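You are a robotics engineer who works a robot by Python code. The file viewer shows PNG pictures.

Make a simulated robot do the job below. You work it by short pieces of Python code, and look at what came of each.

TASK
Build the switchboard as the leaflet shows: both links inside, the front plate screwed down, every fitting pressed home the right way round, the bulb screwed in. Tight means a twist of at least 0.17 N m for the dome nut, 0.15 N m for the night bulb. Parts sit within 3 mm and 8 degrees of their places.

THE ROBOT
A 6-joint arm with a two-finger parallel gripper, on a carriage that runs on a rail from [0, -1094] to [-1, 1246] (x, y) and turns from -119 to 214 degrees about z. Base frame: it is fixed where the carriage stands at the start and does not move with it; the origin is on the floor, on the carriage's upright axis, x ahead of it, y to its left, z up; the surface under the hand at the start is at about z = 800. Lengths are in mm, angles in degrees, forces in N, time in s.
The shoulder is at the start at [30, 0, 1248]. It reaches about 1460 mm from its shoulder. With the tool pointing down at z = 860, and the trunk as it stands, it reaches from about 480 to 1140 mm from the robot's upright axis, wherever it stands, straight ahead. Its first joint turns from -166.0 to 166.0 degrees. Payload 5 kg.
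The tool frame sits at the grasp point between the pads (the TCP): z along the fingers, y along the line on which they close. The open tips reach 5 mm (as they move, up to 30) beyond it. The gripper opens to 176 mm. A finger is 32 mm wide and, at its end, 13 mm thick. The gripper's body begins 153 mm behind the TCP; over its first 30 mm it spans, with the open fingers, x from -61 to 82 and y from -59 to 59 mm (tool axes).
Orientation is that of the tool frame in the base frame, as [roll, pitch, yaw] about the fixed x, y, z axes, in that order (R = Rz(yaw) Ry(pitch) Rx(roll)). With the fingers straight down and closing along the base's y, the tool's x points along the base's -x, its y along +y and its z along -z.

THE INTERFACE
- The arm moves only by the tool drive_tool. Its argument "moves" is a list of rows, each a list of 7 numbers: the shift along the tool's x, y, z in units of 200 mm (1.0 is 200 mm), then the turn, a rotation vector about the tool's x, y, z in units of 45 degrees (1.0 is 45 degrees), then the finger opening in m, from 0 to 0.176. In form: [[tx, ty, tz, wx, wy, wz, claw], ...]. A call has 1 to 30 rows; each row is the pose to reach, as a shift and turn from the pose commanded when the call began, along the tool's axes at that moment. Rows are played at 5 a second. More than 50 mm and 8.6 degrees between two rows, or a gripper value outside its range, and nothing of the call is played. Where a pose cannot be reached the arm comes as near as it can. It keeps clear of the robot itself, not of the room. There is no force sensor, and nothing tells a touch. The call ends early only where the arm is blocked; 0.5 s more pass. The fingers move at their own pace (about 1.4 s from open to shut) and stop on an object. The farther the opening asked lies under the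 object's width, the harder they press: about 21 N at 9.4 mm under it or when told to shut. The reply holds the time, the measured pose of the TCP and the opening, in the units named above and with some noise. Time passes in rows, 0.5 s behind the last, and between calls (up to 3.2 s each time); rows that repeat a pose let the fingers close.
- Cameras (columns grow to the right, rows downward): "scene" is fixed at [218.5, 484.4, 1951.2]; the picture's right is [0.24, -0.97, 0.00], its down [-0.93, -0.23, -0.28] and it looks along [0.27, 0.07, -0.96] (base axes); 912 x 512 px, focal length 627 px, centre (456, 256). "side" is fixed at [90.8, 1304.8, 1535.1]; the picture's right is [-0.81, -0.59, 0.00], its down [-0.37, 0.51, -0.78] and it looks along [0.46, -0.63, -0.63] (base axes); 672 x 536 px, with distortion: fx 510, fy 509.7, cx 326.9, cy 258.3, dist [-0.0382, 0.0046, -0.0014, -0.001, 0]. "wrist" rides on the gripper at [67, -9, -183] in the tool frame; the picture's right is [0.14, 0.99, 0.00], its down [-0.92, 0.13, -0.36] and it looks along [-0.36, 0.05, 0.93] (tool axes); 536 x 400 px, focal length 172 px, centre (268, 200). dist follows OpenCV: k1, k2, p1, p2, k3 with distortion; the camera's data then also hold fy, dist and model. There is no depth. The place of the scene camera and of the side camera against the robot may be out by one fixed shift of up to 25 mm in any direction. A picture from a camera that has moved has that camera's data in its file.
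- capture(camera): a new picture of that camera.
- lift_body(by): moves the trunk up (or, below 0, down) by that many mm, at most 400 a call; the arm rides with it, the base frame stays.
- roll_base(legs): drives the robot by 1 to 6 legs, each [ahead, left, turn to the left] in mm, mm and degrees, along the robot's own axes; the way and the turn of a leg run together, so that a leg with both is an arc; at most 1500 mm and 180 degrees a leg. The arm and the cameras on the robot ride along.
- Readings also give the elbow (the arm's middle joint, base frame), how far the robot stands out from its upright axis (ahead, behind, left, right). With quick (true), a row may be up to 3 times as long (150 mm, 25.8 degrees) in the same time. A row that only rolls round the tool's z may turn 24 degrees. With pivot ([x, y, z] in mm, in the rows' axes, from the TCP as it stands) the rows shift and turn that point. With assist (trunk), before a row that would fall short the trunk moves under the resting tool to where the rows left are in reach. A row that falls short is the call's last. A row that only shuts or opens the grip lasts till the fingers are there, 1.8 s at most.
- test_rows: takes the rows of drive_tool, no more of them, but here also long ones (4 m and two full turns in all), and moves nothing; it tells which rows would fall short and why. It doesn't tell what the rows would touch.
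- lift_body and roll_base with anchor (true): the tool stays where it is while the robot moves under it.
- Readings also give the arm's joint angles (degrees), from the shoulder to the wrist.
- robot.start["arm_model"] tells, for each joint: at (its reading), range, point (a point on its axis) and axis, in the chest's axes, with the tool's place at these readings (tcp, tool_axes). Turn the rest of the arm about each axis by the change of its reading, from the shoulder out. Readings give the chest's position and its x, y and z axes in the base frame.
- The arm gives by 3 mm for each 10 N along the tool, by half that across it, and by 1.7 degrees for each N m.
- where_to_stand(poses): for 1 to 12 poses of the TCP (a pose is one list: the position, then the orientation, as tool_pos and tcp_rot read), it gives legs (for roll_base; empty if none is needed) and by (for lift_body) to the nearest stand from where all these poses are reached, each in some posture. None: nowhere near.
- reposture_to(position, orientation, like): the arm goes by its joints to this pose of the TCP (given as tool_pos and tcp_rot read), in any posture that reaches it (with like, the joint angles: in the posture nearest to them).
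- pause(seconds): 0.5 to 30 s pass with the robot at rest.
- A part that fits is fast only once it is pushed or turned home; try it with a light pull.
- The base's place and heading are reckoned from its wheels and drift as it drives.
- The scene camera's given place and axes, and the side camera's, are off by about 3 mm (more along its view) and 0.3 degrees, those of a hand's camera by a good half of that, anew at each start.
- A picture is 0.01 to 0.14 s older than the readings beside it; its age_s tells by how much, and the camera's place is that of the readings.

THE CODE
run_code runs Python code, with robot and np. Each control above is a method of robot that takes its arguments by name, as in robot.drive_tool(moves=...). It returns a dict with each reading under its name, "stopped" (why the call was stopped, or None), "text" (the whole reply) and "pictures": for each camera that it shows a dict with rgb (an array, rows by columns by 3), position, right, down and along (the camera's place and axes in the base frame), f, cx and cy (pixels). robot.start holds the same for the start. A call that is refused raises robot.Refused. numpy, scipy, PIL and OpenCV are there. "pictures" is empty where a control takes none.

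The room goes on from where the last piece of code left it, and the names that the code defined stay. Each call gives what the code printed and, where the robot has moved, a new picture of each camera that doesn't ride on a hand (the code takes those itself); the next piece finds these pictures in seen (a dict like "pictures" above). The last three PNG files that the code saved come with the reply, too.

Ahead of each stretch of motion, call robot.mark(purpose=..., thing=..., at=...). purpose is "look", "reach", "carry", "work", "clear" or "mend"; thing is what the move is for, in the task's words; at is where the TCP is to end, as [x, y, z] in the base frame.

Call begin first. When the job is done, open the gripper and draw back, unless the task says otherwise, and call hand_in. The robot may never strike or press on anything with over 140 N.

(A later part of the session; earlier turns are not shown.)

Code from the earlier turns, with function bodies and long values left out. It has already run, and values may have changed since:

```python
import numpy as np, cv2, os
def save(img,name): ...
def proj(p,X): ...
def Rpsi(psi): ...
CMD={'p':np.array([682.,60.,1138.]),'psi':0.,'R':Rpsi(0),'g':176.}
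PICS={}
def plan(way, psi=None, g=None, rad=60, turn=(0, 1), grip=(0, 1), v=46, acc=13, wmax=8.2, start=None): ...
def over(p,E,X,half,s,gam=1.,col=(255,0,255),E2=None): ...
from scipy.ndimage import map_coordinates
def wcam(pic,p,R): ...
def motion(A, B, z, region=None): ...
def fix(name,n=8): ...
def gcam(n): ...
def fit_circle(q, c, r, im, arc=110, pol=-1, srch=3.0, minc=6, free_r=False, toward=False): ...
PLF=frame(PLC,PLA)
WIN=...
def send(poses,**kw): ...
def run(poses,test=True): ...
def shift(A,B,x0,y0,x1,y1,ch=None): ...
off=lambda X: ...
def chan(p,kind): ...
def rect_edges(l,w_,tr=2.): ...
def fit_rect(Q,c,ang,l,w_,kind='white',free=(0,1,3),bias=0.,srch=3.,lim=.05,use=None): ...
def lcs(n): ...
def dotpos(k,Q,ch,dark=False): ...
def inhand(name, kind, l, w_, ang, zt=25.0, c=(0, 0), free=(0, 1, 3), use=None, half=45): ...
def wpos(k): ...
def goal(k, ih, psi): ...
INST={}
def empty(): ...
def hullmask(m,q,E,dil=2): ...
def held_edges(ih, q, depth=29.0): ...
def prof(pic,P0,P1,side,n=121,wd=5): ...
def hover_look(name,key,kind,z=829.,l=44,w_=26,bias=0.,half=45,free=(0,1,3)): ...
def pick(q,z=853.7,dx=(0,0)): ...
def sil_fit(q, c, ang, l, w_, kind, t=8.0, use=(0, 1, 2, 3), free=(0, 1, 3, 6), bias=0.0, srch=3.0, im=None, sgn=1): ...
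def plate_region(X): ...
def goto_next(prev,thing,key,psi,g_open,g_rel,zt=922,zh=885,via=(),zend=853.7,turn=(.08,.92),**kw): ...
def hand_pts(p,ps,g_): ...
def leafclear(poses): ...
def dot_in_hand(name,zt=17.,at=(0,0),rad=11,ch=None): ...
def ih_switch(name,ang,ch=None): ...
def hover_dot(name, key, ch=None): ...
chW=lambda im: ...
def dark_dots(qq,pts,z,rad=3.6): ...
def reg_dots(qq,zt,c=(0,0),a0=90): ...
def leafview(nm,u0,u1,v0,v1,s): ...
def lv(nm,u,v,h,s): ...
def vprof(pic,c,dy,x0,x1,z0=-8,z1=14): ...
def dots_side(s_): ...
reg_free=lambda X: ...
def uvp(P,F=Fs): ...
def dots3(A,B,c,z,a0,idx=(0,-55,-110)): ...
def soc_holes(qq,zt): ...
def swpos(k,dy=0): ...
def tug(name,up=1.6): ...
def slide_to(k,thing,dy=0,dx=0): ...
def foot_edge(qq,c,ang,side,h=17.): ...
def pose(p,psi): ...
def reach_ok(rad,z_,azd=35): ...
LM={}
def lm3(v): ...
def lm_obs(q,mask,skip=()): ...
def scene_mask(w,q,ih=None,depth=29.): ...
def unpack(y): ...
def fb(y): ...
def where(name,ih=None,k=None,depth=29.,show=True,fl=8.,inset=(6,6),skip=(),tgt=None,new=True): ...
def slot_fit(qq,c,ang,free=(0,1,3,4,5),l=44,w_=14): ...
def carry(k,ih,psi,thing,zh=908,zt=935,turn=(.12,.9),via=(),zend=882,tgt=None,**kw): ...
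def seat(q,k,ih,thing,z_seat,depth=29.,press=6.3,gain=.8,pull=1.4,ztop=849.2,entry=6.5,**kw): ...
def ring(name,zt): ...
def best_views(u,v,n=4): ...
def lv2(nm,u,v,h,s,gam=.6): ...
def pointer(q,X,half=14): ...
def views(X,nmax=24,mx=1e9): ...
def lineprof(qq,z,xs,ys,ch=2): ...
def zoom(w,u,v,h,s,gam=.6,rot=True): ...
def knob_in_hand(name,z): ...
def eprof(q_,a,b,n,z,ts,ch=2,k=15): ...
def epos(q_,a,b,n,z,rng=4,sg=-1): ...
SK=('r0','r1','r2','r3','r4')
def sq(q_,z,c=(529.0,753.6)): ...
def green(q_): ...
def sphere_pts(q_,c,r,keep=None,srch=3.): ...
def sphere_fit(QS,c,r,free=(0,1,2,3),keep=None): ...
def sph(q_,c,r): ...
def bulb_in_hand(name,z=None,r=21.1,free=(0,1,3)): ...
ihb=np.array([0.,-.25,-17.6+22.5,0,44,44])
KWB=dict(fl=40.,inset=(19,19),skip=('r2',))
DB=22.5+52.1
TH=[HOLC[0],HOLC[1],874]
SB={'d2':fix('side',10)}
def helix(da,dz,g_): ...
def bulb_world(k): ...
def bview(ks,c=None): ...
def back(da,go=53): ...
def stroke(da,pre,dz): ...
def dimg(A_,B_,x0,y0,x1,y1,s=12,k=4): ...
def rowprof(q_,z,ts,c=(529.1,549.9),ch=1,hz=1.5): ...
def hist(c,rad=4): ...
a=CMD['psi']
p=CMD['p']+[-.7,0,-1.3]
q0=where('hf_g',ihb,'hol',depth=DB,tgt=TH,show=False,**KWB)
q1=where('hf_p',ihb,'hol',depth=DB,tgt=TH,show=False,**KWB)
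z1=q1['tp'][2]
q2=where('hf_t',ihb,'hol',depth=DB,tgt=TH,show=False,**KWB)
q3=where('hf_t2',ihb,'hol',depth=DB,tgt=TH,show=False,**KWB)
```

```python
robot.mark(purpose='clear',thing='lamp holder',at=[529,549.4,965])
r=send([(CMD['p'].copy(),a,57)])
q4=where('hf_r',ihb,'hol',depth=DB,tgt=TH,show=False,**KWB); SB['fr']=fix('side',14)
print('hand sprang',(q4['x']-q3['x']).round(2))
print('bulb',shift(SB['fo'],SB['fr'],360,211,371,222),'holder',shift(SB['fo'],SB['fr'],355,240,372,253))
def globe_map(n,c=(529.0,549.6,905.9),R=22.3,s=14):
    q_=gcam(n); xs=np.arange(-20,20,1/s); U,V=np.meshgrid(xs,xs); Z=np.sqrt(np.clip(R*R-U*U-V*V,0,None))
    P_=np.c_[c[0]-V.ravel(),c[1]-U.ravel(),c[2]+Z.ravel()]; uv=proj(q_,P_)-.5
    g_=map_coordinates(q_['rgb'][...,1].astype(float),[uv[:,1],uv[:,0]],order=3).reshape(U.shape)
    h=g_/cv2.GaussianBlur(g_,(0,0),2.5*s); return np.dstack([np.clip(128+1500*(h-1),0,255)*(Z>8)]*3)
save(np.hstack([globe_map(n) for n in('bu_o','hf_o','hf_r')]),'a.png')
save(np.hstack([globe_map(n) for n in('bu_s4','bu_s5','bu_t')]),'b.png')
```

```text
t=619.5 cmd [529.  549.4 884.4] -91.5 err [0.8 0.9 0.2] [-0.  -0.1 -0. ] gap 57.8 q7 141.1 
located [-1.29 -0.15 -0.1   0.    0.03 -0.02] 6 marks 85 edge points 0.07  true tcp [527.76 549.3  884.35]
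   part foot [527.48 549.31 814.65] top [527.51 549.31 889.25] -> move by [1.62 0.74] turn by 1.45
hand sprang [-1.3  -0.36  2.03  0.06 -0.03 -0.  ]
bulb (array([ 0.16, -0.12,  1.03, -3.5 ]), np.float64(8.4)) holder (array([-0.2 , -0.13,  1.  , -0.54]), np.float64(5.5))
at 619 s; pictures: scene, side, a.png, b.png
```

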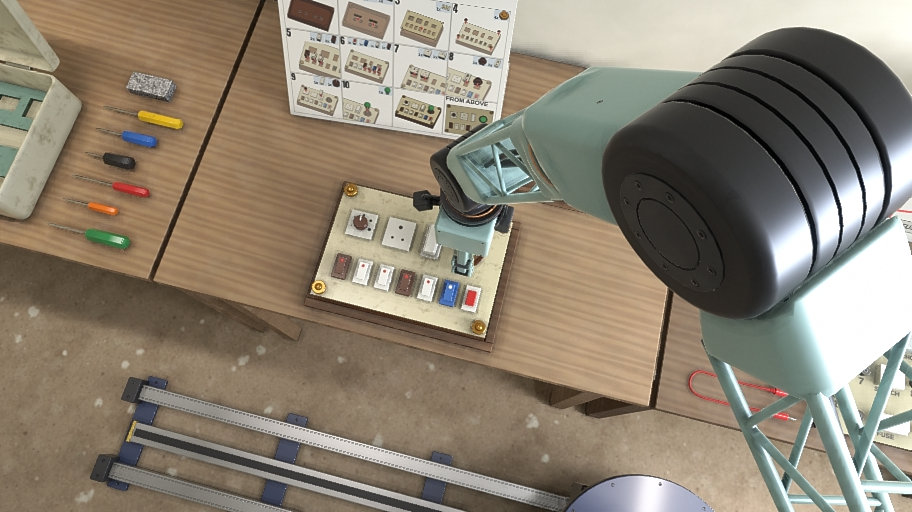

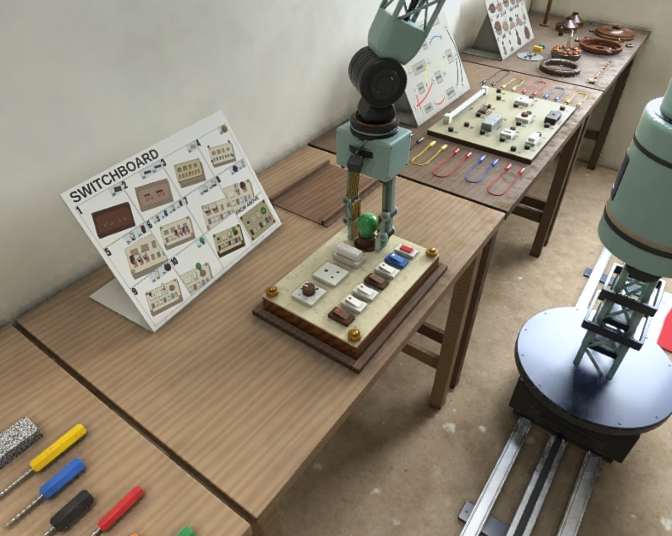

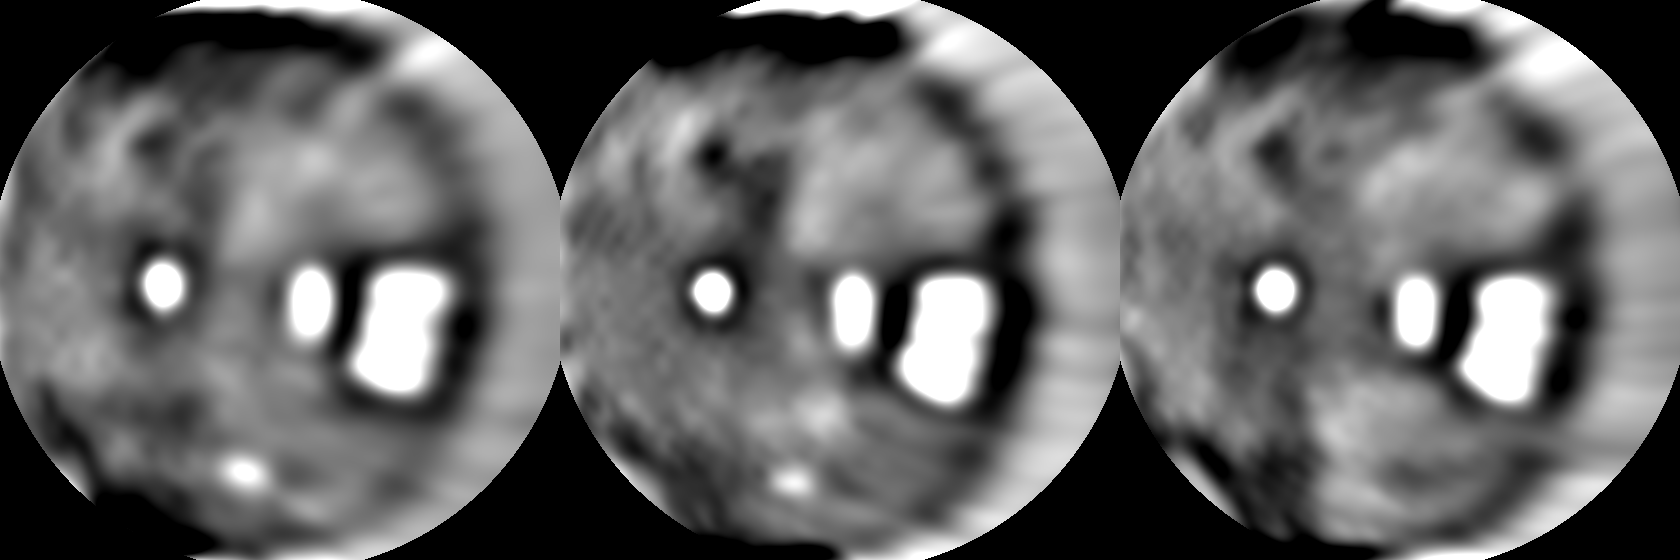

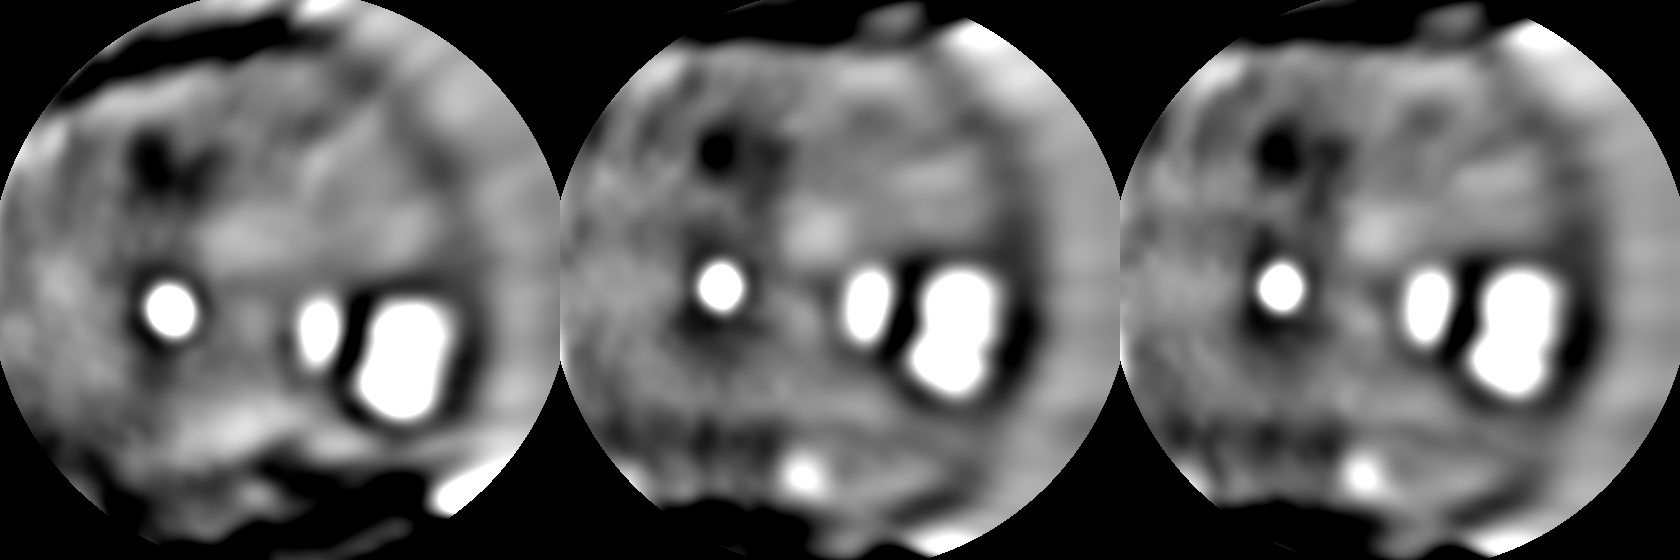

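```python
for k in['s1','s2','s3','s4','s5','s6','s7']:
    o=[]
    for a_,b_ in((0,1),(1,2)):
        try: o.append(np.round(motion(PICS['%s_c%d'%(k,a_)],PICS['%s_c%d'%(k,b_)],853,region=plate_region)[0],2).tolist())
        except Exception as e: o.append(str(e))
    print(k,[PICS['%s_c%d'%(k,i)]['cmd']['p'].round(1).tolist()+[PICS['%s_c%d'%(k,i)]['cmd']['g']] for i in range(3)],o)
p=CMD['p']+[1.3,.3,0]
robot.mark(purpose='mend',thing='lamp holder',at=[round(p[0],1),round(p[1],1),885])
r=send([(p,a,57),(p,a,57),(p,a,57)])
qa=where('hf_a',ihb,'hol',depth=DB,tgt=TH,show=False,**KWB)
r=send([(p,a,35)])
qb=where('hf_b',ihb,'hol',depth=DB,tgt=TH,show=False,**KWB); SB['fb']=fix('side',14)
print('shift on gripping',(qb['x']-qa['x']).round(2))
```

```text
s1 [[443.8, 762.3, 889.0, 54.0], [444.4, 762.3, 882.8, 0.0], [444.4, 762.3, 884.4, 0.0]] [[0.92, 0.04, -6.42, 0.23, -0.01, -0.07], [-0.1, -0.08, -0.16, -0.01, -0.13, 0.06]]
s2 [[444.0, 727.8, 882.8, 54.0], [444.0, 727.8, 882.8, 0.0], [444.0, 727.8, 884.4, 0.0]] [[0.12, 0.57, 0.41, -0.28, 0.15, -0.14], [-0.04, -0.04, 0.04, 0.06, 0.0, 0.04]]
s3 [[443.6, 687.8, 882.3, 57.0], [443.6, 687.8, 882.3, 0.0], [443.6, 687.8, 884.1, 0.0]] [[-0.39, 0.09, 1.04, 0.14, 0.02, -0.11], [0.02, -0.0, 0.07, 0.0, 0.04, -0.0]]
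s4 [[443.8, 647.8, 882.8, 54.0], [444.6, 647.8, 882.8, 0.0], [444.6, 647.8, 884.4, 0.0]] [[0.79, 0.0, -0.11, -0.19, 0.19, -0.02], [-0.0, -0.01, -0.04, 0.02, -0.01, -0.0]]
s5 [[443.7, 607.8, 882.8, 54.0], [443.7, 607.8, 882.8, 0.0], [443.7, 607.8, 884.4, 0.0]] [[-0.15, 0.09, -0.62, -0.09, 0.01, -0.05], [-0.02, -0.02, 0.09, 0.0, -0.02, -0.04]]
s6 [[443.6, 567.8, 882.8, 54.0], [444.4, 567.8, 882.8, 0.0], [444.4, 567.8, 884.4, 0.0]] [[0.86, 0.41, 0.14, -0.23, -0.02, -0.05], [-0.0, 0.0, 0.06, -0.02, 0.01, -0.0]]
s7 [[443.5, 533.3, 882.8, 54.0], [443.5, 533.3, 882.8, 0.0], [443.5, 533.3, 884.4, 0.0]] [[0.95, 0.17, 0.72, -0.02, -0.34, 0.17], [0.08, 0.02, -0.03, 0.01, 0.07, 0.01]]
t=620.1 cmd [530.3 549.8 884.4] -91.5 err [ 0.2  1.2 -0.7] [-0.  -0.1 -0.1] gap 57.8 q7 141.0 
located [-1.34 -0.05 -0.18 -0.02  0.1  -0.03] 6 marks 86 edge points 0.11  true tcp [529.01 549.7  884.27]
   part foot [528.64 549.68 814.57] top [528.76 549.71 889.17] -> move by [0.46 0.37] turn by 1.46
t=621.0 cmd [530.3 549.8 884.4] -91.5 err [ 0.3  1.2 -0.7] [-0.  -0.1 -0.1] gap 41.9 q7 140.9 
located [-1.29 -0.08 -0.28 -0.    0.14 -0.05] 6 marks 87 edge points 0.09  true tcp [529.06 549.67 884.17]
   part foot [528.64 549.68 814.47] top [528.83 549.68 889.07] -> move by [0.45 0.37] turn by 1.48
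shift on gripping [ 0.06 -0.03 -0.1   0.02  0.05 -0.02]
at 621 s; pictures: scene, side
```

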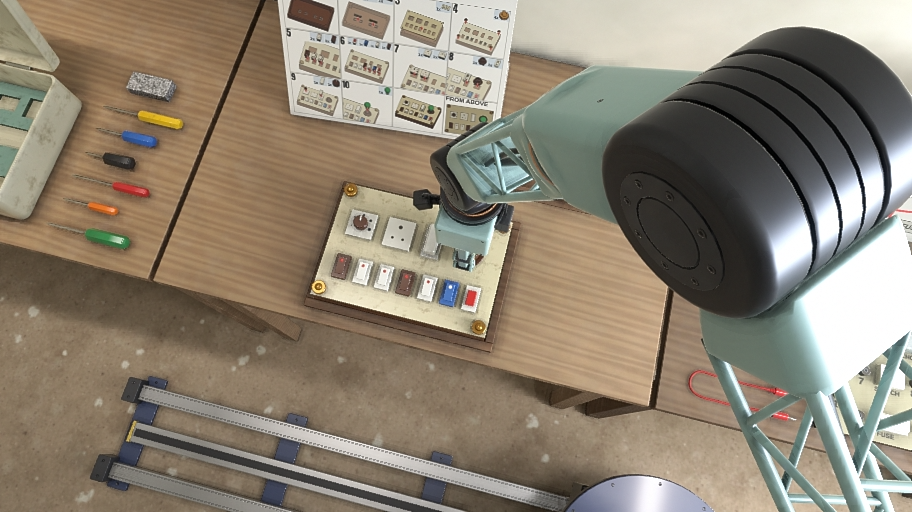

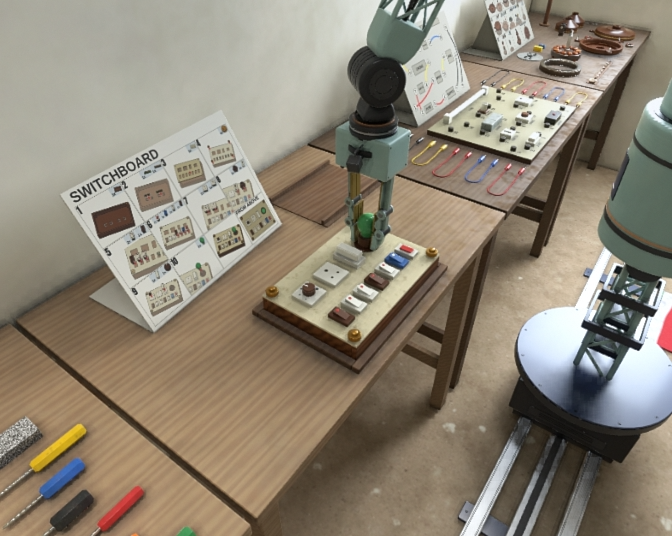

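```python
r=send([(p+[0,0,d_],a,35) for d_ in(.5,.95,.95,.95,.95)])
qc=where('hf_c',ihb,'hol',depth=DB,tgt=TH,show=False,**KWB); SB['fc']=fix('side',14)
print('hand moved',(qc['tp']-qb['tp']).round(2),motion(PICS['hf_b'],PICS['hf_c'],853,region=plate_region))
print('bulb',shift(SB['fb'],SB['fc'],358,211,371,222))
save(dimg(SB['fb'],SB['fc'],340,206,392,260,10),'b.png')
```

```text
t=622.1 cmd [530.3 549.8 885.4] -91.5 err [ 0.4  1.2 -1.7] [-0.  -0.  -0.1] gap 41.9 q7 140.9 
located [-1.29 -0.08 -1.2  -0.    0.16 -0.06] 6 marks 87 edge points 0.11  true tcp [529.06 549.67 884.2 ]
   part foot [528.61 549.67 814.5 ] top [528.82 549.67 889.1 ] -> move by [0.49 0.38] turn by 1.49
hand moved [-0.01 -0.01  0.03] (array([ 0.11, -0.  , -0.12,  0.  ,  0.13, -0.01]), 126, np.float64(0.94))
bulb (array([-0.  , -0.01,  1.  , -0.71]), np.float64(0.7))
at 622 s; pictures: scene, side, b.png
```

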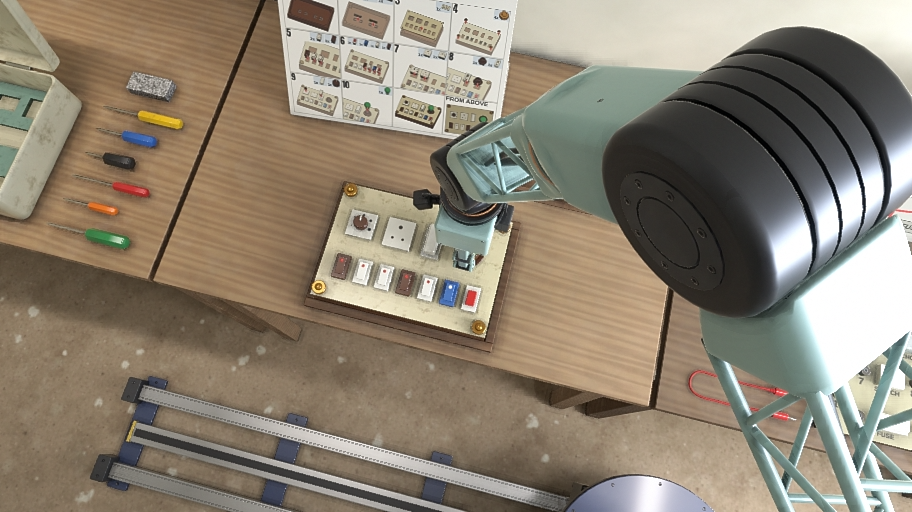

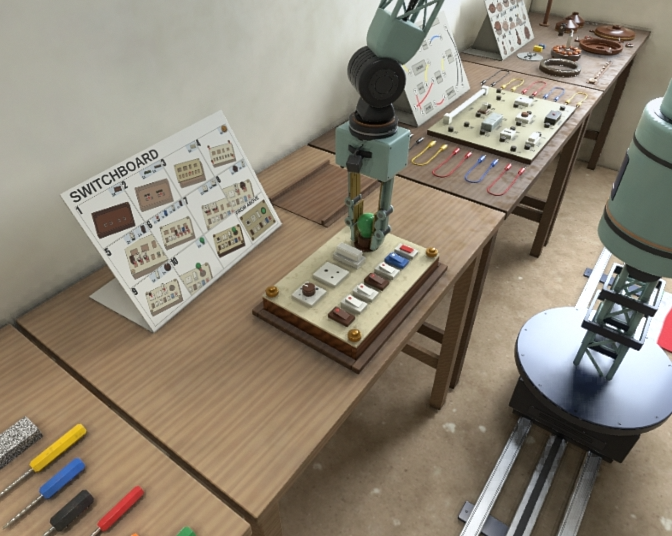

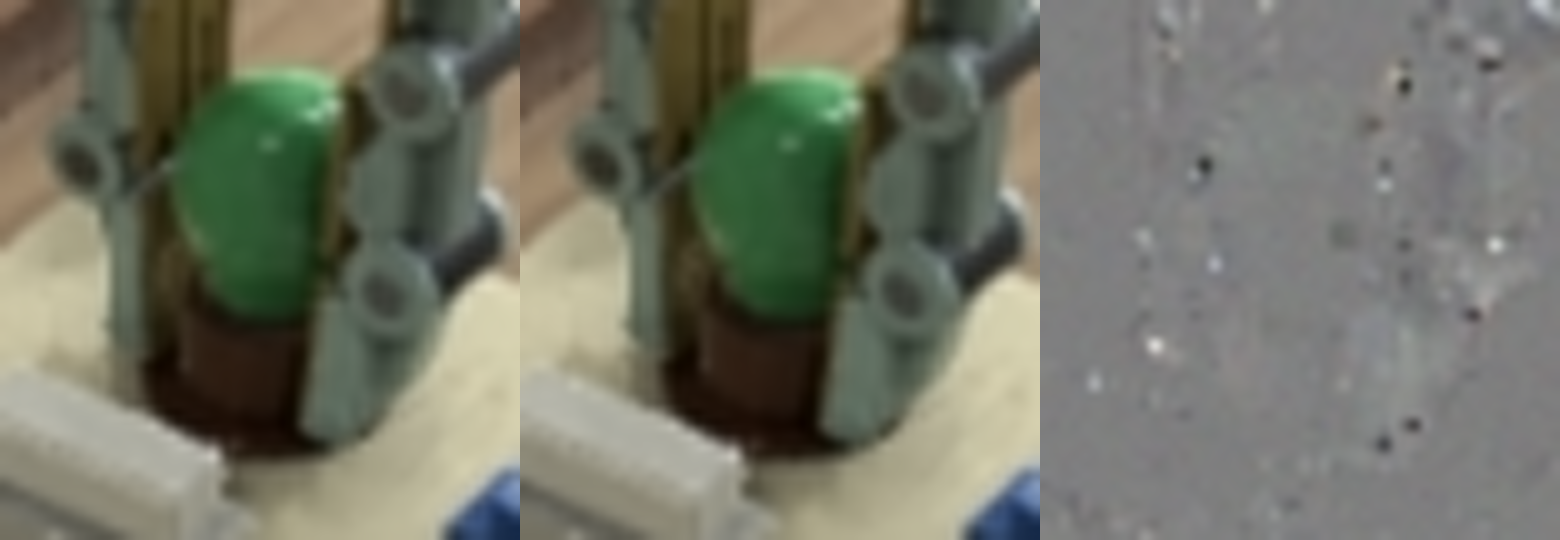

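```python
def seq(names):
    for a_,b_ in zip(names[:-1],names[1:]):
        A_,B_=PICS[a_],PICS[b_]
        try: m=np.round(motion(A_,B_,853,region=plate_region)[0],2).tolist()
        except Exception as e: m=str(e)
        s_=shift(A_,B_,256,168,280,204)
        print('%-7s->%-7s cmd'%(a_,b_),(B_['cmd']['p']-A_['cmd']['p']).round(1),'z',B_['cmd']['p'][2].round(1),'g',B_['cmd']['g'],'gap',B_['read']['finger_gap'],'hand',m,'part in picture',np.round(s_[0][:2],2),round(float(s_[1]),1))
seq(['reg_p','reg_t','reg_p2','reg_t2','reg_p3','reg_t3']); print()
seq(['reg_f0','reg_f1','reg_r0','reg_r1','reg_r2','reg_r3','reg_p4','reg_t4','reg_w0','reg_w1','reg_w2']); print()
seq(['reg_x0','reg_x1']); seq(['reg_p5','reg_t5']); print()
seq(['soc_p','soc_t','soc_a0','soc_a1']); seq(['soc_f0','soc_f1','soc_f2','soc_r0','soc_r1']); seq(['soc_p2','soc_t2','soc_t3'])
```

```text
reg_p  ->reg_t   cmd [0.  0.  9.7] z 886.1 g 0.0 gap 49.0 hand [-0.06, 0.47, 2.67, -0.09, -0.15, 0.2] part in picture [ 0.01 -0.03] 1.4
reg_t  ->reg_p2  cmd [  0.    0.  -13.1] z 873.0 g 0.0 gap 49.0 hand [-0.01, -0.63, -2.75, 0.25, -0.16, -0.09] part in picture [0.   0.09] 2.5
reg_p2 ->reg_t2  cmd [ 0.   0.  12.6] z 885.6 g 0.0 gap 49.0 hand [-0.13, 0.01, 2.64, -0.08, -0.09, 0.05] part in picture [0.02 0.04] 2.1
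reg_t2 ->reg_p3  cmd [  0.    0.  -17.1] z 868.5 g 0.0 gap 49.0 hand [-0.05, 0.07, -5.04, 0.72, -0.51, -0.14] part in picture [-0.05  1.12] 3.9
reg_p3 ->reg_t3  cmd [ 0.   0.  13.1] z 881.6 g 0.0 gap 49.0 hand [-0.3, -0.3, 2.61, 0.36, -0.03, -0.05] part in picture [ 0.02 -0.01] 2.2

reg_f0 ->reg_f1  cmd [  0.    0.  -25.5] z 867.5 g 20.0 gap 20.3 hand [-0.07, 0.07, -5.92, 0.19, -0.21, 0.0] part in picture [-0.15  0.96] 10.7
reg_f1 ->reg_r0  cmd [ 0.   0.  14.8] z 882.3 g 0.0 gap 48.8 hand [0.09, -0.08, -4.26, -0.33, 0.33, -0.16] part in picture [-0.02  1.21] 30.7
reg_r0 ->reg_r1  cmd [0.  0.  1.4] z 883.7 g 0.0 gap 48.8 hand [0.08, 0.04, 0.03, -0.02, 0.1, -0.03] part in picture [-0. -0.] 0.8
reg_r1 ->reg_r2  cmd [0.  0.  1.4] z 885.1 g 0.0 gap 48.8 hand [-0.03, -0.4, 2.07, 0.09, -0.04, 0.07] part in picture [ 0.01 -0.02] 1.6
reg_r2 ->reg_r3  cmd [ 0.   0.  -1.4] z 883.7 g 0.0 gap 48.8 hand [0.1, -0.2, -0.3, 0.26, 0.12, -0.18] part in picture [-0. -0.] 1.3
reg_r3 ->reg_p4  cmd [ 0.   0.  -9.7] z 874.0 g 0.0 gap 48.8 hand [-0.01, -0.31, -1.28, 0.18, -0.11, -0.06] part in picture [-0.01  0.03] 1.8
reg_p4 ->reg_t4  cmd [0.  0.  9.7] z 883.7 g 0.0 gap 48.8 hand [-0.0, 0.16, 0.68, -0.06, 0.07, 0.04] part in picture [ 0.01 -0.02] 1.3
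reg_t4 ->reg_w0  cmd [ 0.   0.  -2.4] z 881.3 g 0.0 gap 48.8 hand [0.4, 0.04, -0.73, 0.05, -0.31, 0.07] part in picture [-0.01  0.03] 1.5
reg_w0 ->reg_w1  cmd [0. 0. 0.] z 881.3 g 0.0 gap 48.8 hand [-0.06, -0.03, -0.09, -0.01, -0.08, 0.03] part in picture [-0. -0.] 0.8
reg_w1 ->reg_w2  cmd [0. 0. 0.] z 881.3 g 62.0 gap 62.1 hand [-0.17, -0.14, -0.52, 0.22, -0.14, 0.63] part in picture [-0.05  0.12] 6.1

reg_x0 ->reg_x1  cmd [0. 0. 0.] z 882.3 g 0.0 gap 48.8 hand [0.26, -0.12, 0.54, 0.6, 0.11, -0.04] part in picture [-0.07 -0.1 ] 6.5
reg_p5 ->reg_t5  cmd [0.  0.  7.9] z 883.9 g 0.0 gap 48.8 hand [-0.08, 0.2, -0.82, -0.52, 0.02, 0.1] part in picture [0.01 0.  ] 1.5

soc_p  ->soc_t   cmd [0.  0.  9.1] z 884.2 g 0.0 gap 54.8 hand [0.34, 0.44, 1.69, -0.08, 0.06, -0.08] part in picture [-0.   -0.01] 0.9
soc_t  ->soc_a0  cmd [ 0.   0.  -2.7] z 881.5 g 0.0 gap 54.8 hand [-0.06, 0.02, -2.32, 0.06, 0.14, -0.0] part in picture [-0.02  0.15] 1.4
soc_a0 ->soc_a1  cmd [0.  0.  1.3] z 882.8 g 0.0 gap 54.8 hand [-0.22, -0.06, 1.05, 0.1, -0.36, 0.08] part in picture [ 0. -0.] 0.8
soc_f0 ->soc_f1  cmd [ 0.  0. -8.] z 881.0 g 24.0 gap 24.6 hand [-0.2, -0.28, -1.44, 0.02, -0.1, 0.05] part in picture [0.01 0.36] 2.9
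soc_f1 ->soc_f2  cmd [  0.   0. -18.] z 863.0 g 24.0 gap 25.4 hand [0.06, -0.14, -0.17, 0.13, -0.28, -0.01] part in picture [-0.17  0.04] 3.1
soc_f2 ->soc_r0  cmd [ 0.   0.  19.3] z 882.3 g 0.0 gap 54.7 hand [-0.08, -0.5, -4.14, -0.3, 0.44, -0.05] part in picture [0.53 0.56] 28.6
soc_r0 ->soc_r1  cmd [0.  0.  1.6] z 883.9 g 0.0 gap 54.7 hand [-0.08, -0.0, 0.94, 0.05, -0.15, 0.03] part in picture [-0.   -0.01] 0.9
soc_p2 ->soc_t2  cmd [0.  0.  6.8] z 882.8 g 0.0 gap 54.7 hand [0.09, 0.01, -0.05, 0.01, 0.22, -0.03] part in picture [-0.01  0.  ] 0.6
soc_t2 ->soc_t3  cmd [0.  0.  1.1] z 883.9 g 0.0 gap 54.7 hand [-0.24, -0.1, 0.09, 0.08, -0.44, 0.04] part in picture [0.01 0.  ] 0.6
at 622 s; pictures: none, as the robot has not moved
```

```python
p=CMD['p']-[0,0,.95]
robot.mark(purpose='clear',thing='night bulb',at=[round(p[0],1),round(p[1],1),965])
send([(p,a,35),(p,a,58)])
tg=np.array([530.2,753.0])
P=plan([[p[0],p[1],975],[tg[0],tg[1],945],[tg[0],tg[1],893]],psi=-103.3,g=32,rad=16,turn=(.33,.7),grip=(.45,.65))
for x_ in P: print(x_[0].round(0),round(x_[1]),x_[2])
robot.mark(purpose='mend',thing='regulator',at=[tg[0],tg[1],887])
r=run(P+[P[-1]])
TR=[529.55,753.85,849.2]; ihk2=np.array([0,0,-20.,0,26,26]); KWR=dict(fl=14.,inset=(0,0),skip=SK)
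INST['hol']=(54,54,80)
qa=where('rg_o',ihk2,'reg',depth=14.3,tgt=TR,**KWR)
```

```text
t=622.8 cmd [530.3 549.8 884.4] -91.5 err [-0.   2.2  0.1] [-0.  -0.  -0.1] gap 57.6 q7 140.8 
[530. 550. 891.] -91 58.0
[530. 550. 910.] -91 58.0
[530. 550. 941.] -91 58.0
[530. 566. 973.] -91 58.0
[530. 611. 966.] -94 58.0
[530. 656. 959.] -99 42.72736008940248
[530. 701. 953.] -103 32.0
[530. 743. 946.] -103 32.0
[530. 753. 918.] -103 32.0
[530. 753. 899.] -103 32.0
[530. 753. 893.] -103 32
t=625.3 cmd [530.2 753.  893. ] -103.3 err [-2.7  1.1 -0.7] [-0.12 -0.07  0.2 ] gap 31.3 q7 161.0 
located [-2.08  0.55 -0.74 -0.11  0.09  0.04] 6 marks 16 edge points 0.15  true tcp [528.12 753.55 892.26]
   part foot [528.06 753.48 857.96] top [528.09 753.51 872.26] -> move by [1.49 0.37] turn by 13.19
at 625 s; pictures: scene, side, a.png
```

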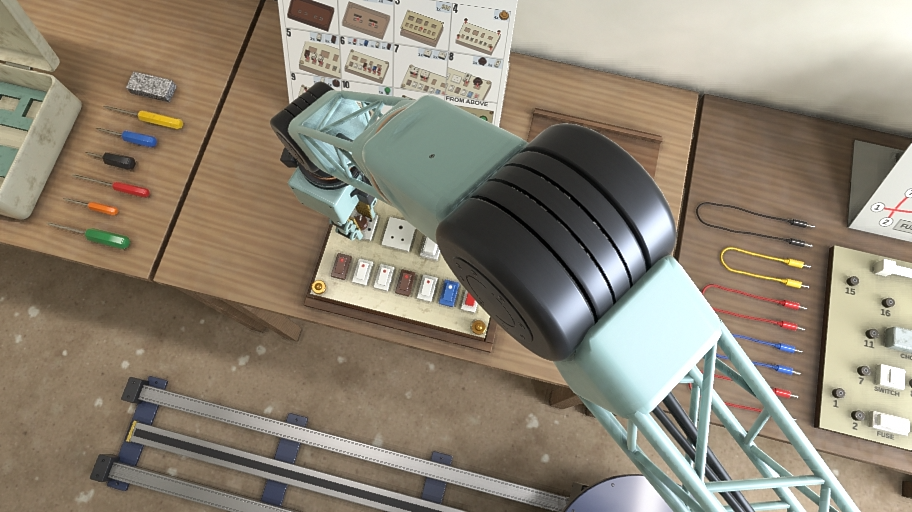

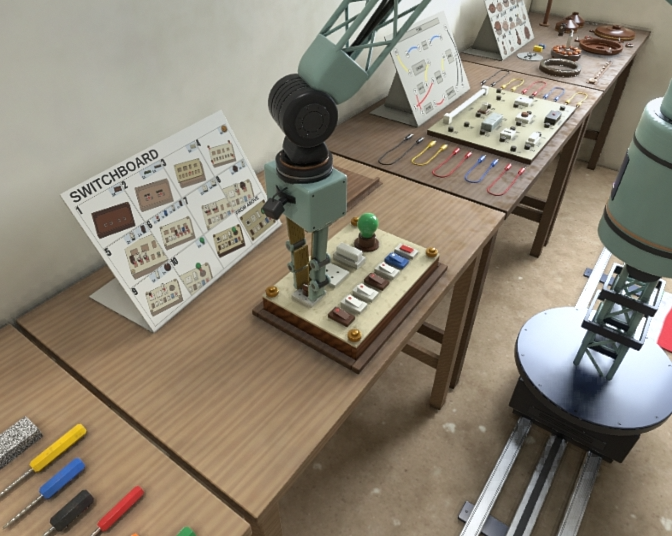

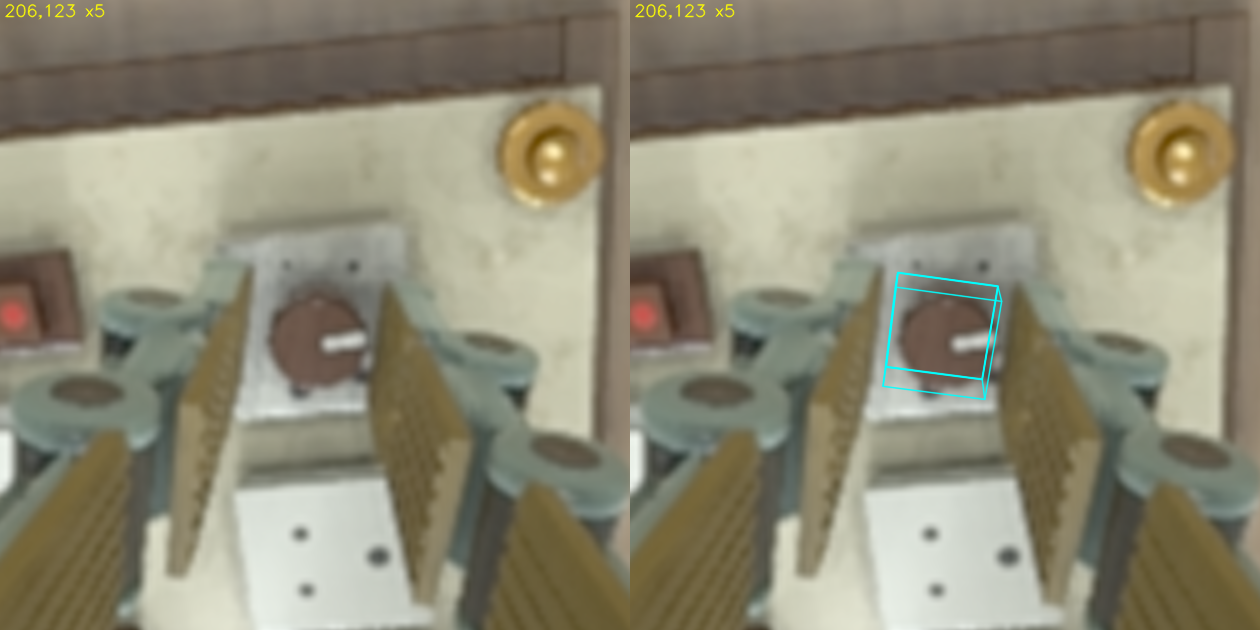

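```python
a=CMD['psi']; p=CMD['p']+[1.1,.3,0]
robot.mark(purpose='work',thing='regulator',at=[round(p[0],1),round(p[1],1),887])
r=send([(np.r_[p[:2],z_],a,32) for z_ in(890.5,887,882.5,878,876,876,876)])
q1=where('rg_p',ihk2,'reg',depth=14.3,tgt=TR,show=False,**KWR)
r=send([(np.r_[p[:2],z_],a,32) for z_ in(880,886,889.3,889.3,889.3)])
qa=where('rg_a',ihk2,'reg',depth=14.3,tgt=TR,**KWR)
def knob_c(name,zt_):
    qq=wcam(PICS[name],np.zeros(3),Rpsi(0)); im=qq['rgb'][...,2]*1.
    return fit_circle(qq,[0,0,zt_],11.8,im,arc=120,pol=1,srch=3,free_r=True)
print(knob_c('rg_a',870.5-qa['tp'][2]),knob_c('rg_o',870.5-892.26))
```

```text
t=626.9 cmd [531.3 753.3 876. ] -103.3 err [-0.7  2.1 10.4] [-0.  -0.   0.1] gap 31.3 q7 160.7 
located [-1.05  1.03 10.95 -0.01  0.07  0.12] 5 marks 15 edge points 0.17  true tcp [530.25 754.33 886.95]
   part foot [530.21 754.33 852.65] top [530.23 754.33 866.95] -> move by [-0.66 -0.48] turn by 13.11
t=628.0 cmd [531.3 753.3 889.3] -103.3 err [-0.7  1.6 -0.7] [-0.02 -0.1   0.1 ] gap 31.3 q7 160.8 
located [-1.51  0.6  -1.23  0.01  0.07  0.09] 4 marks 16 edge points 0.19  true tcp [529.79 753.9  888.07]
   part foot [529.75 753.9  853.77] top [529.77 753.9  868.07] -> move by [-0.2  -0.05] turn by 13.14
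(array([  0.37178642,  -0.10495279, -17.5730037 ]), np.float64(12.560853341003597), 48, np.float64(0.4218616194367473)) (array([ -0.32715883,   1.59620836, -21.76      ]), np.float64(12.510575513617573), 43, np.float64(0.5342263293981303))
at 628 s; pictures: scene, side, a.png
```

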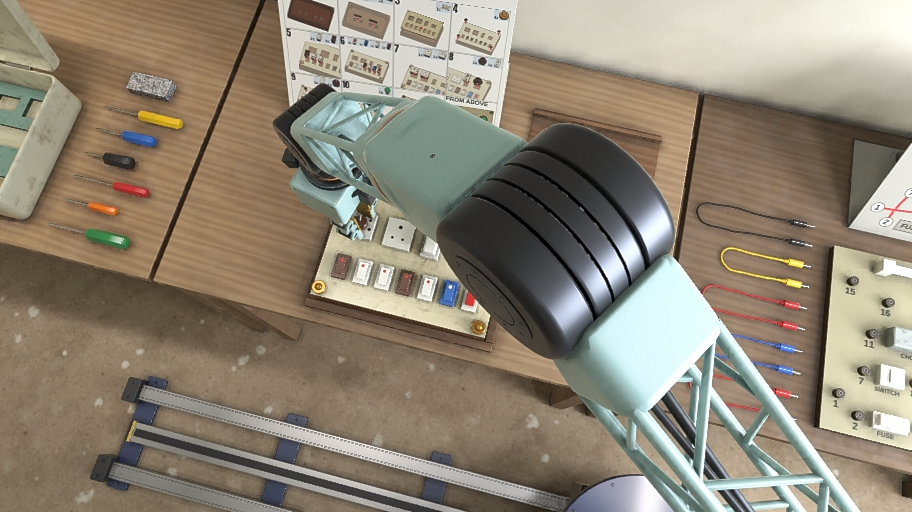

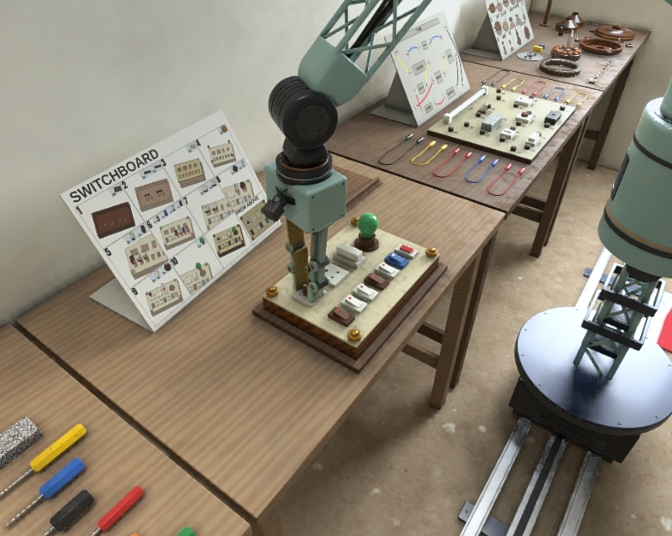

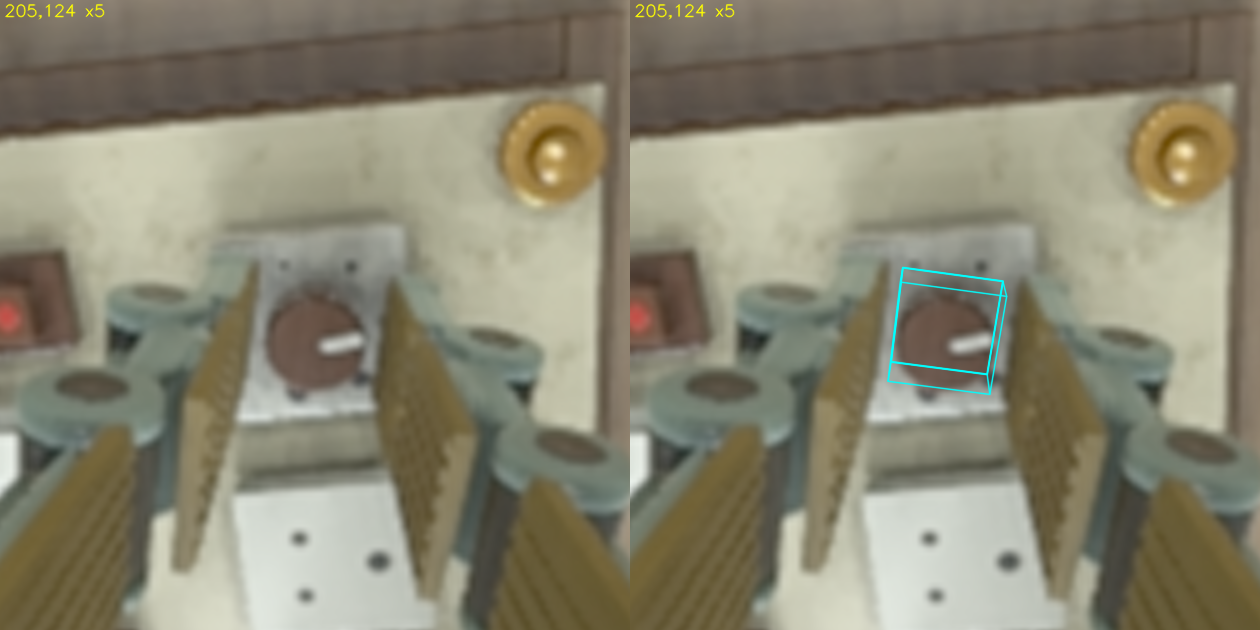

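```python
p=CMD['p'].copy()
r=send([(p,a,17)])
qb=where('rg_b',ihk2,'reg',depth=14.3,tgt=TR,show=False,**KWR); SB['rb']=fix('side',14)
print('shift on gripping',(qb['x']-qa['x']).round(2),motion(PICS['rg_a'],PICS['rg_b'],853,region=plate_region))
r=send([(p+[0,0,d_],a,17) for d_ in(.5,1.1,1.1,1.1,1.1)])
qc=where('rg_c',ihk2,'reg',depth=14.3,tgt=TR,show=False,**KWR); SB['rc']=fix('side',14)
print('hand moved',(qc['tp']-qb['tp']).round(2),motion(PICS['rg_b'],PICS['rg_c'],853,region=plate_region))
print('side: finger',shift(SB['rb'],SB['rc'],298,272,322,298))
save(dimg(SB['rb'],SB['rc'],284,262,334,312,10),'b.png')
```

```text
t=629.1 cmd [531.3 753.3 889.3] -103.3 err [-0.9  1.6 -0.6] [-0.12 -0.07  0.  ] gap 24.0 q7 161.0 
located [-1.9   0.54 -1.05 -0.05  0.04  0.06] 4 marks 16 edge points 0.16  true tcp [529.4  753.84 888.25]
   part foot [529.38 753.81 853.95] top [529.39 753.82 868.25] -> move by [0.17 0.04] turn by 13.17
shift on gripping [-0.39 -0.06  0.18 -0.06 -0.03 -0.04] (array([-0.01, -0.3 , -0.41, -0.11,  0.52, -0.19]), 56, np.float64(2.35))
t=630.2 cmd [531.3 753.3 890.4] -103.3 err [-0.  2. -1.] [ 0.02  0.1  -0.  ] gap 24.0 q7 160.6 
located [-1.46  0.21 -1.43  0.03  0.12  0.13] 4 marks 16 edge points 0.18  true tcp [529.84 753.51 888.97]
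   part foot [529.77 753.53 854.67] top [529.8  753.52 868.97] -> move by [-0.22  0.32] turn by 13.1
hand moved [ 0.44 -0.33  0.72] (array([ 0.03, -0.1 , -0.26, -0.33,  0.14,  0.21]), 61, np.float64(0.84))
side: finger (array([-0.08, -0.48,  1.  , -0.7 ]), np.float64(5.6))
at 630 s; pictures: scene, side, b.png
```

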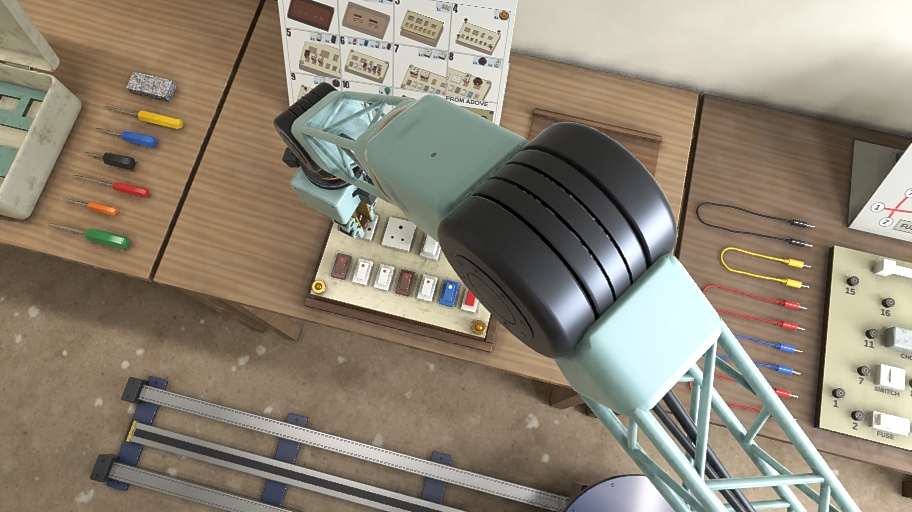

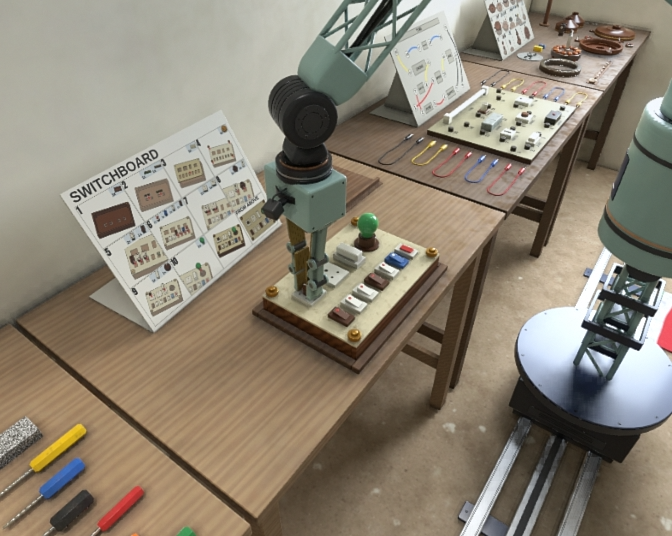

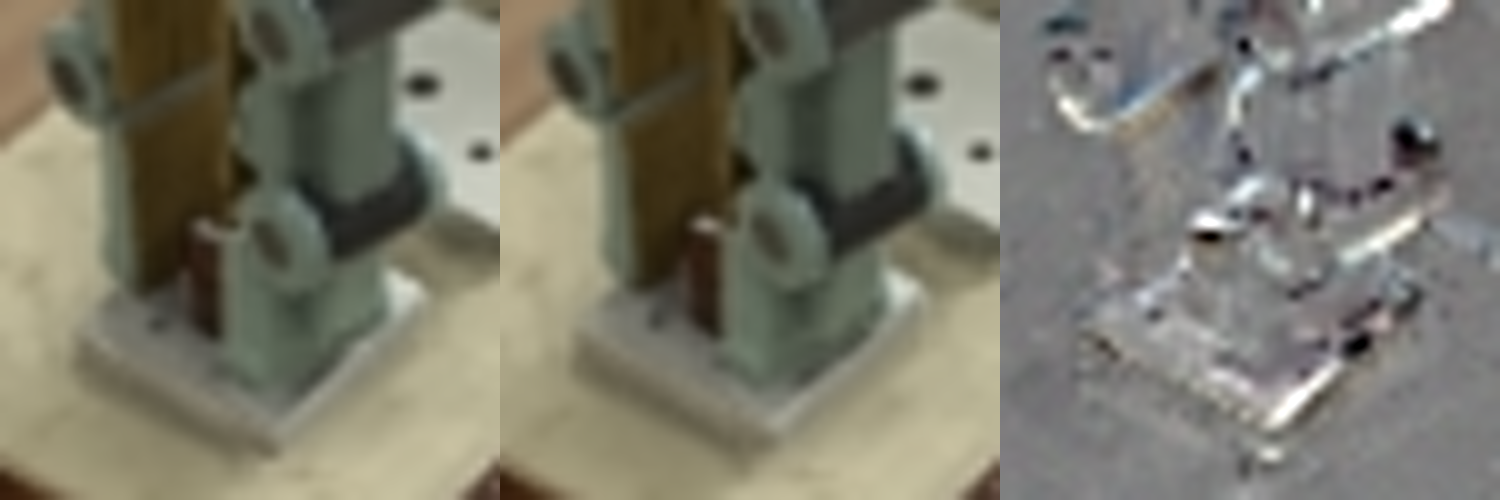

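```python
print({k:np.round(lm3(v),2).tolist() for k,v in LM.items()})
for n,sk in(('reg_f1',SK+('h0','h1','h2')),('soc_f1',SK+('h0','h1','h2')),('soc_f2',SK+('h0','h1','h2')),('reg_p5',SK),('reg_t5',SK),('reg_x0',SK),('reg_x1',SK),('soc_t3',SK+('h0','h1','h2')),('soc_r0',SK+('h0','h1','h2')),('soc_r1',SK+('h0','h1','h2'))):
    print(n,PICS[n]['cmd']['p'].round(1),end=' '); where(n,None,None,show=False,new=False,skip=sk)
print(PLF,{k:np.round(wpos(k),2).tolist() for k in WIN},WIN)
print(list(PICS.keys())[:60])
```

```text
{'s1': [453.61, 765.84, 865.32], 's2': [453.13, 725.87, 865.47], 's3': [452.96, 685.79, 865.3], 's4': [452.72, 645.75, 865.56], 's5': [452.86, 605.68, 865.56], 's6': [453.1, 565.85, 865.0], 'h0': [541.46, 681.79, 858.49], 'h1': [519.38, 691.48, 858.52], 'h2': [519.37, 672.14, 858.5], 'r0': [523.09, 771.0, 858.41], 'r1': [540.01, 769.05, 858.25], 'r2': [547.97, 754.07, 858.34], 'r3': [540.26, 738.85, 858.52], 'r4': [523.48, 736.5, 858.41]}
reg_f1 [529.  755.1 867.5] located [ 0.55 -1.23 18.87 -0.01  0.12 -0.11] 3 marks 24 edge points 0.15  true tcp [529.54 753.88 886.37]
soc_f1 [528.9 683.3 881. ] located [ 0.8  -1.22  5.68  0.06  0.09 -0.15] 4 marks 73 edge points 0.11  true tcp [529.7  682.08 886.68]
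soc_f2 [528.9 683.3 863. ] located [ 0.99 -1.25 23.37  0.09  0.14 -0.18] 4 marks 74 edge points 0.09  true tcp [529.89 682.05 886.37]
reg_p5 [529.2 755.  876. ] located [ 0.25 -1.02  6.95 -0.11  0.11 -0.12] 4 marks 26 edge points 0.16  true tcp [529.45 753.98 882.95]
reg_t5 [529.2 755.  883.9] located [ 0.23 -1.03 -0.92 -0.11  0.1  -0.12] 4 marks 26 edge points 0.17  true tcp [529.43 753.97 882.98]
reg_x0 [529.  755.3 882.3] located [ 0.48 -1.1   1.41 -0.18  0.14 -0.14] 5 marks 23 edge points 0.17  true tcp [529.48 754.2  883.71]
reg_x1 [529.  755.3 882.3] located [ 0.44 -1.31  0.84 -0.05  0.2  -0.09] 4 marks 26 edge points 0.14  true tcp [529.44 753.99 883.14]
soc_t3 [529.  683.8 883.9] located [ 0.42 -2.5  -1.89 -0.07  0.19 -0.2 ] 3 marks 76 edge points 0.17  true tcp [529.41 681.32 882.01]
soc_r0 [528.9 683.3 882.3] located [ 0.86 -1.86 -0.18 -0.02  0.23 -0.21] 3 marks 76 edge points 0.19  true tcp [529.76 681.44 882.12]
soc_r1 [528.9 683.3 883.9] located [ 0.9  -1.82 -0.85  0.01  0.26 -0.21] 3 marks 75 edge points 0.16  true tcp [529.8  681.48 883.05]
(array([494.3, 645.8, 849.2]), array([-0.00122173, -0.99999925,  0.        ]), array([ 0.99999925, -0.00122173,  0.        ])) {'s1': [444.35, 765.86, 849.2], 's2': [444.3, 725.86, 849.2], 's3': [444.25, 685.86, 849.2], 's4': [444.2, 645.86, 849.2], 's5': [444.15, 605.86, 849.2], 's6': [444.1, 565.86, 849.2], 's7': [444.05, 525.86, 849.2], 'reg': [529.43, 753.86, 849.2], 'soc': [529.34, 681.76, 849.2], 'fus': [529.22, 617.71, 849.2], 'hol': [529.18, 549.61, 849.2]} {'s1': [-120, -50.1, 21.2, 40.6], 's2': [-80, -50.1, 21.2, 40.6], 's3': [-40, -50.1, 21.2, 40.6], 's4': [0, -50.1, 21.2, 40.6], 's5': [40, -50.1, 21.2, 40.6], 's6': [80, -50.1, 21.2, 40.6], 's7': [120, -50.1, 21.2, 40.6], 'reg': [-108.1, 35, 44.5, 44.3], 'soc':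 [-36.0, 35, 46.1, 50.4], 'fus': [28.05, 34.95, 24.4, 52.4], 'hol': [96.15, 35.0, 36.4, 36.4]}
['lg_h', 'lg_h_scene', 'lg_h_side', 'lg_h2', 'lg_h2_scene', 'lg_h2_side', 'lg_h3', 'lg_h3_scene', 'lg_h3_side', 'lg_g', 'lg_g_side', 'lg_c', 'lg_p', 'lg_p_side', 'lg_s', 'lg_s_side', 'lg_s2', 'lg_s3', 'lb_g', 'lb_p', 'lb_s', 'lb_s2', 'pl_h', 'pl_g', 'pl_l', 'pl_p', 'pl_p_side', 'pl_p_scene', 'pl_p2', 'pl_s', 'pl_s_side', 'pl_s_scene', 'n1_g', 'n1_c', 'n1_p', 'n1_d', 'n1_d2', 'n1_t1', 'n1_t2', 'n1_o', 'n1_o2', 'n1_c2', 'n1_t3', 'n1_t4', 'n1_t4b', 'n1_t5', 'n1_r', 'n1_c3', 'n1_t6', 'n1_t7', 'n1_t8', 'n2_g', 'n2_c', 'n2_p', 'n2_d', 'n2_t1', 'n2_c2', 'n2_t2', 'n2_t3', 'n2_o3']
at 630 s; pictures: none, as the robot has not moved
```

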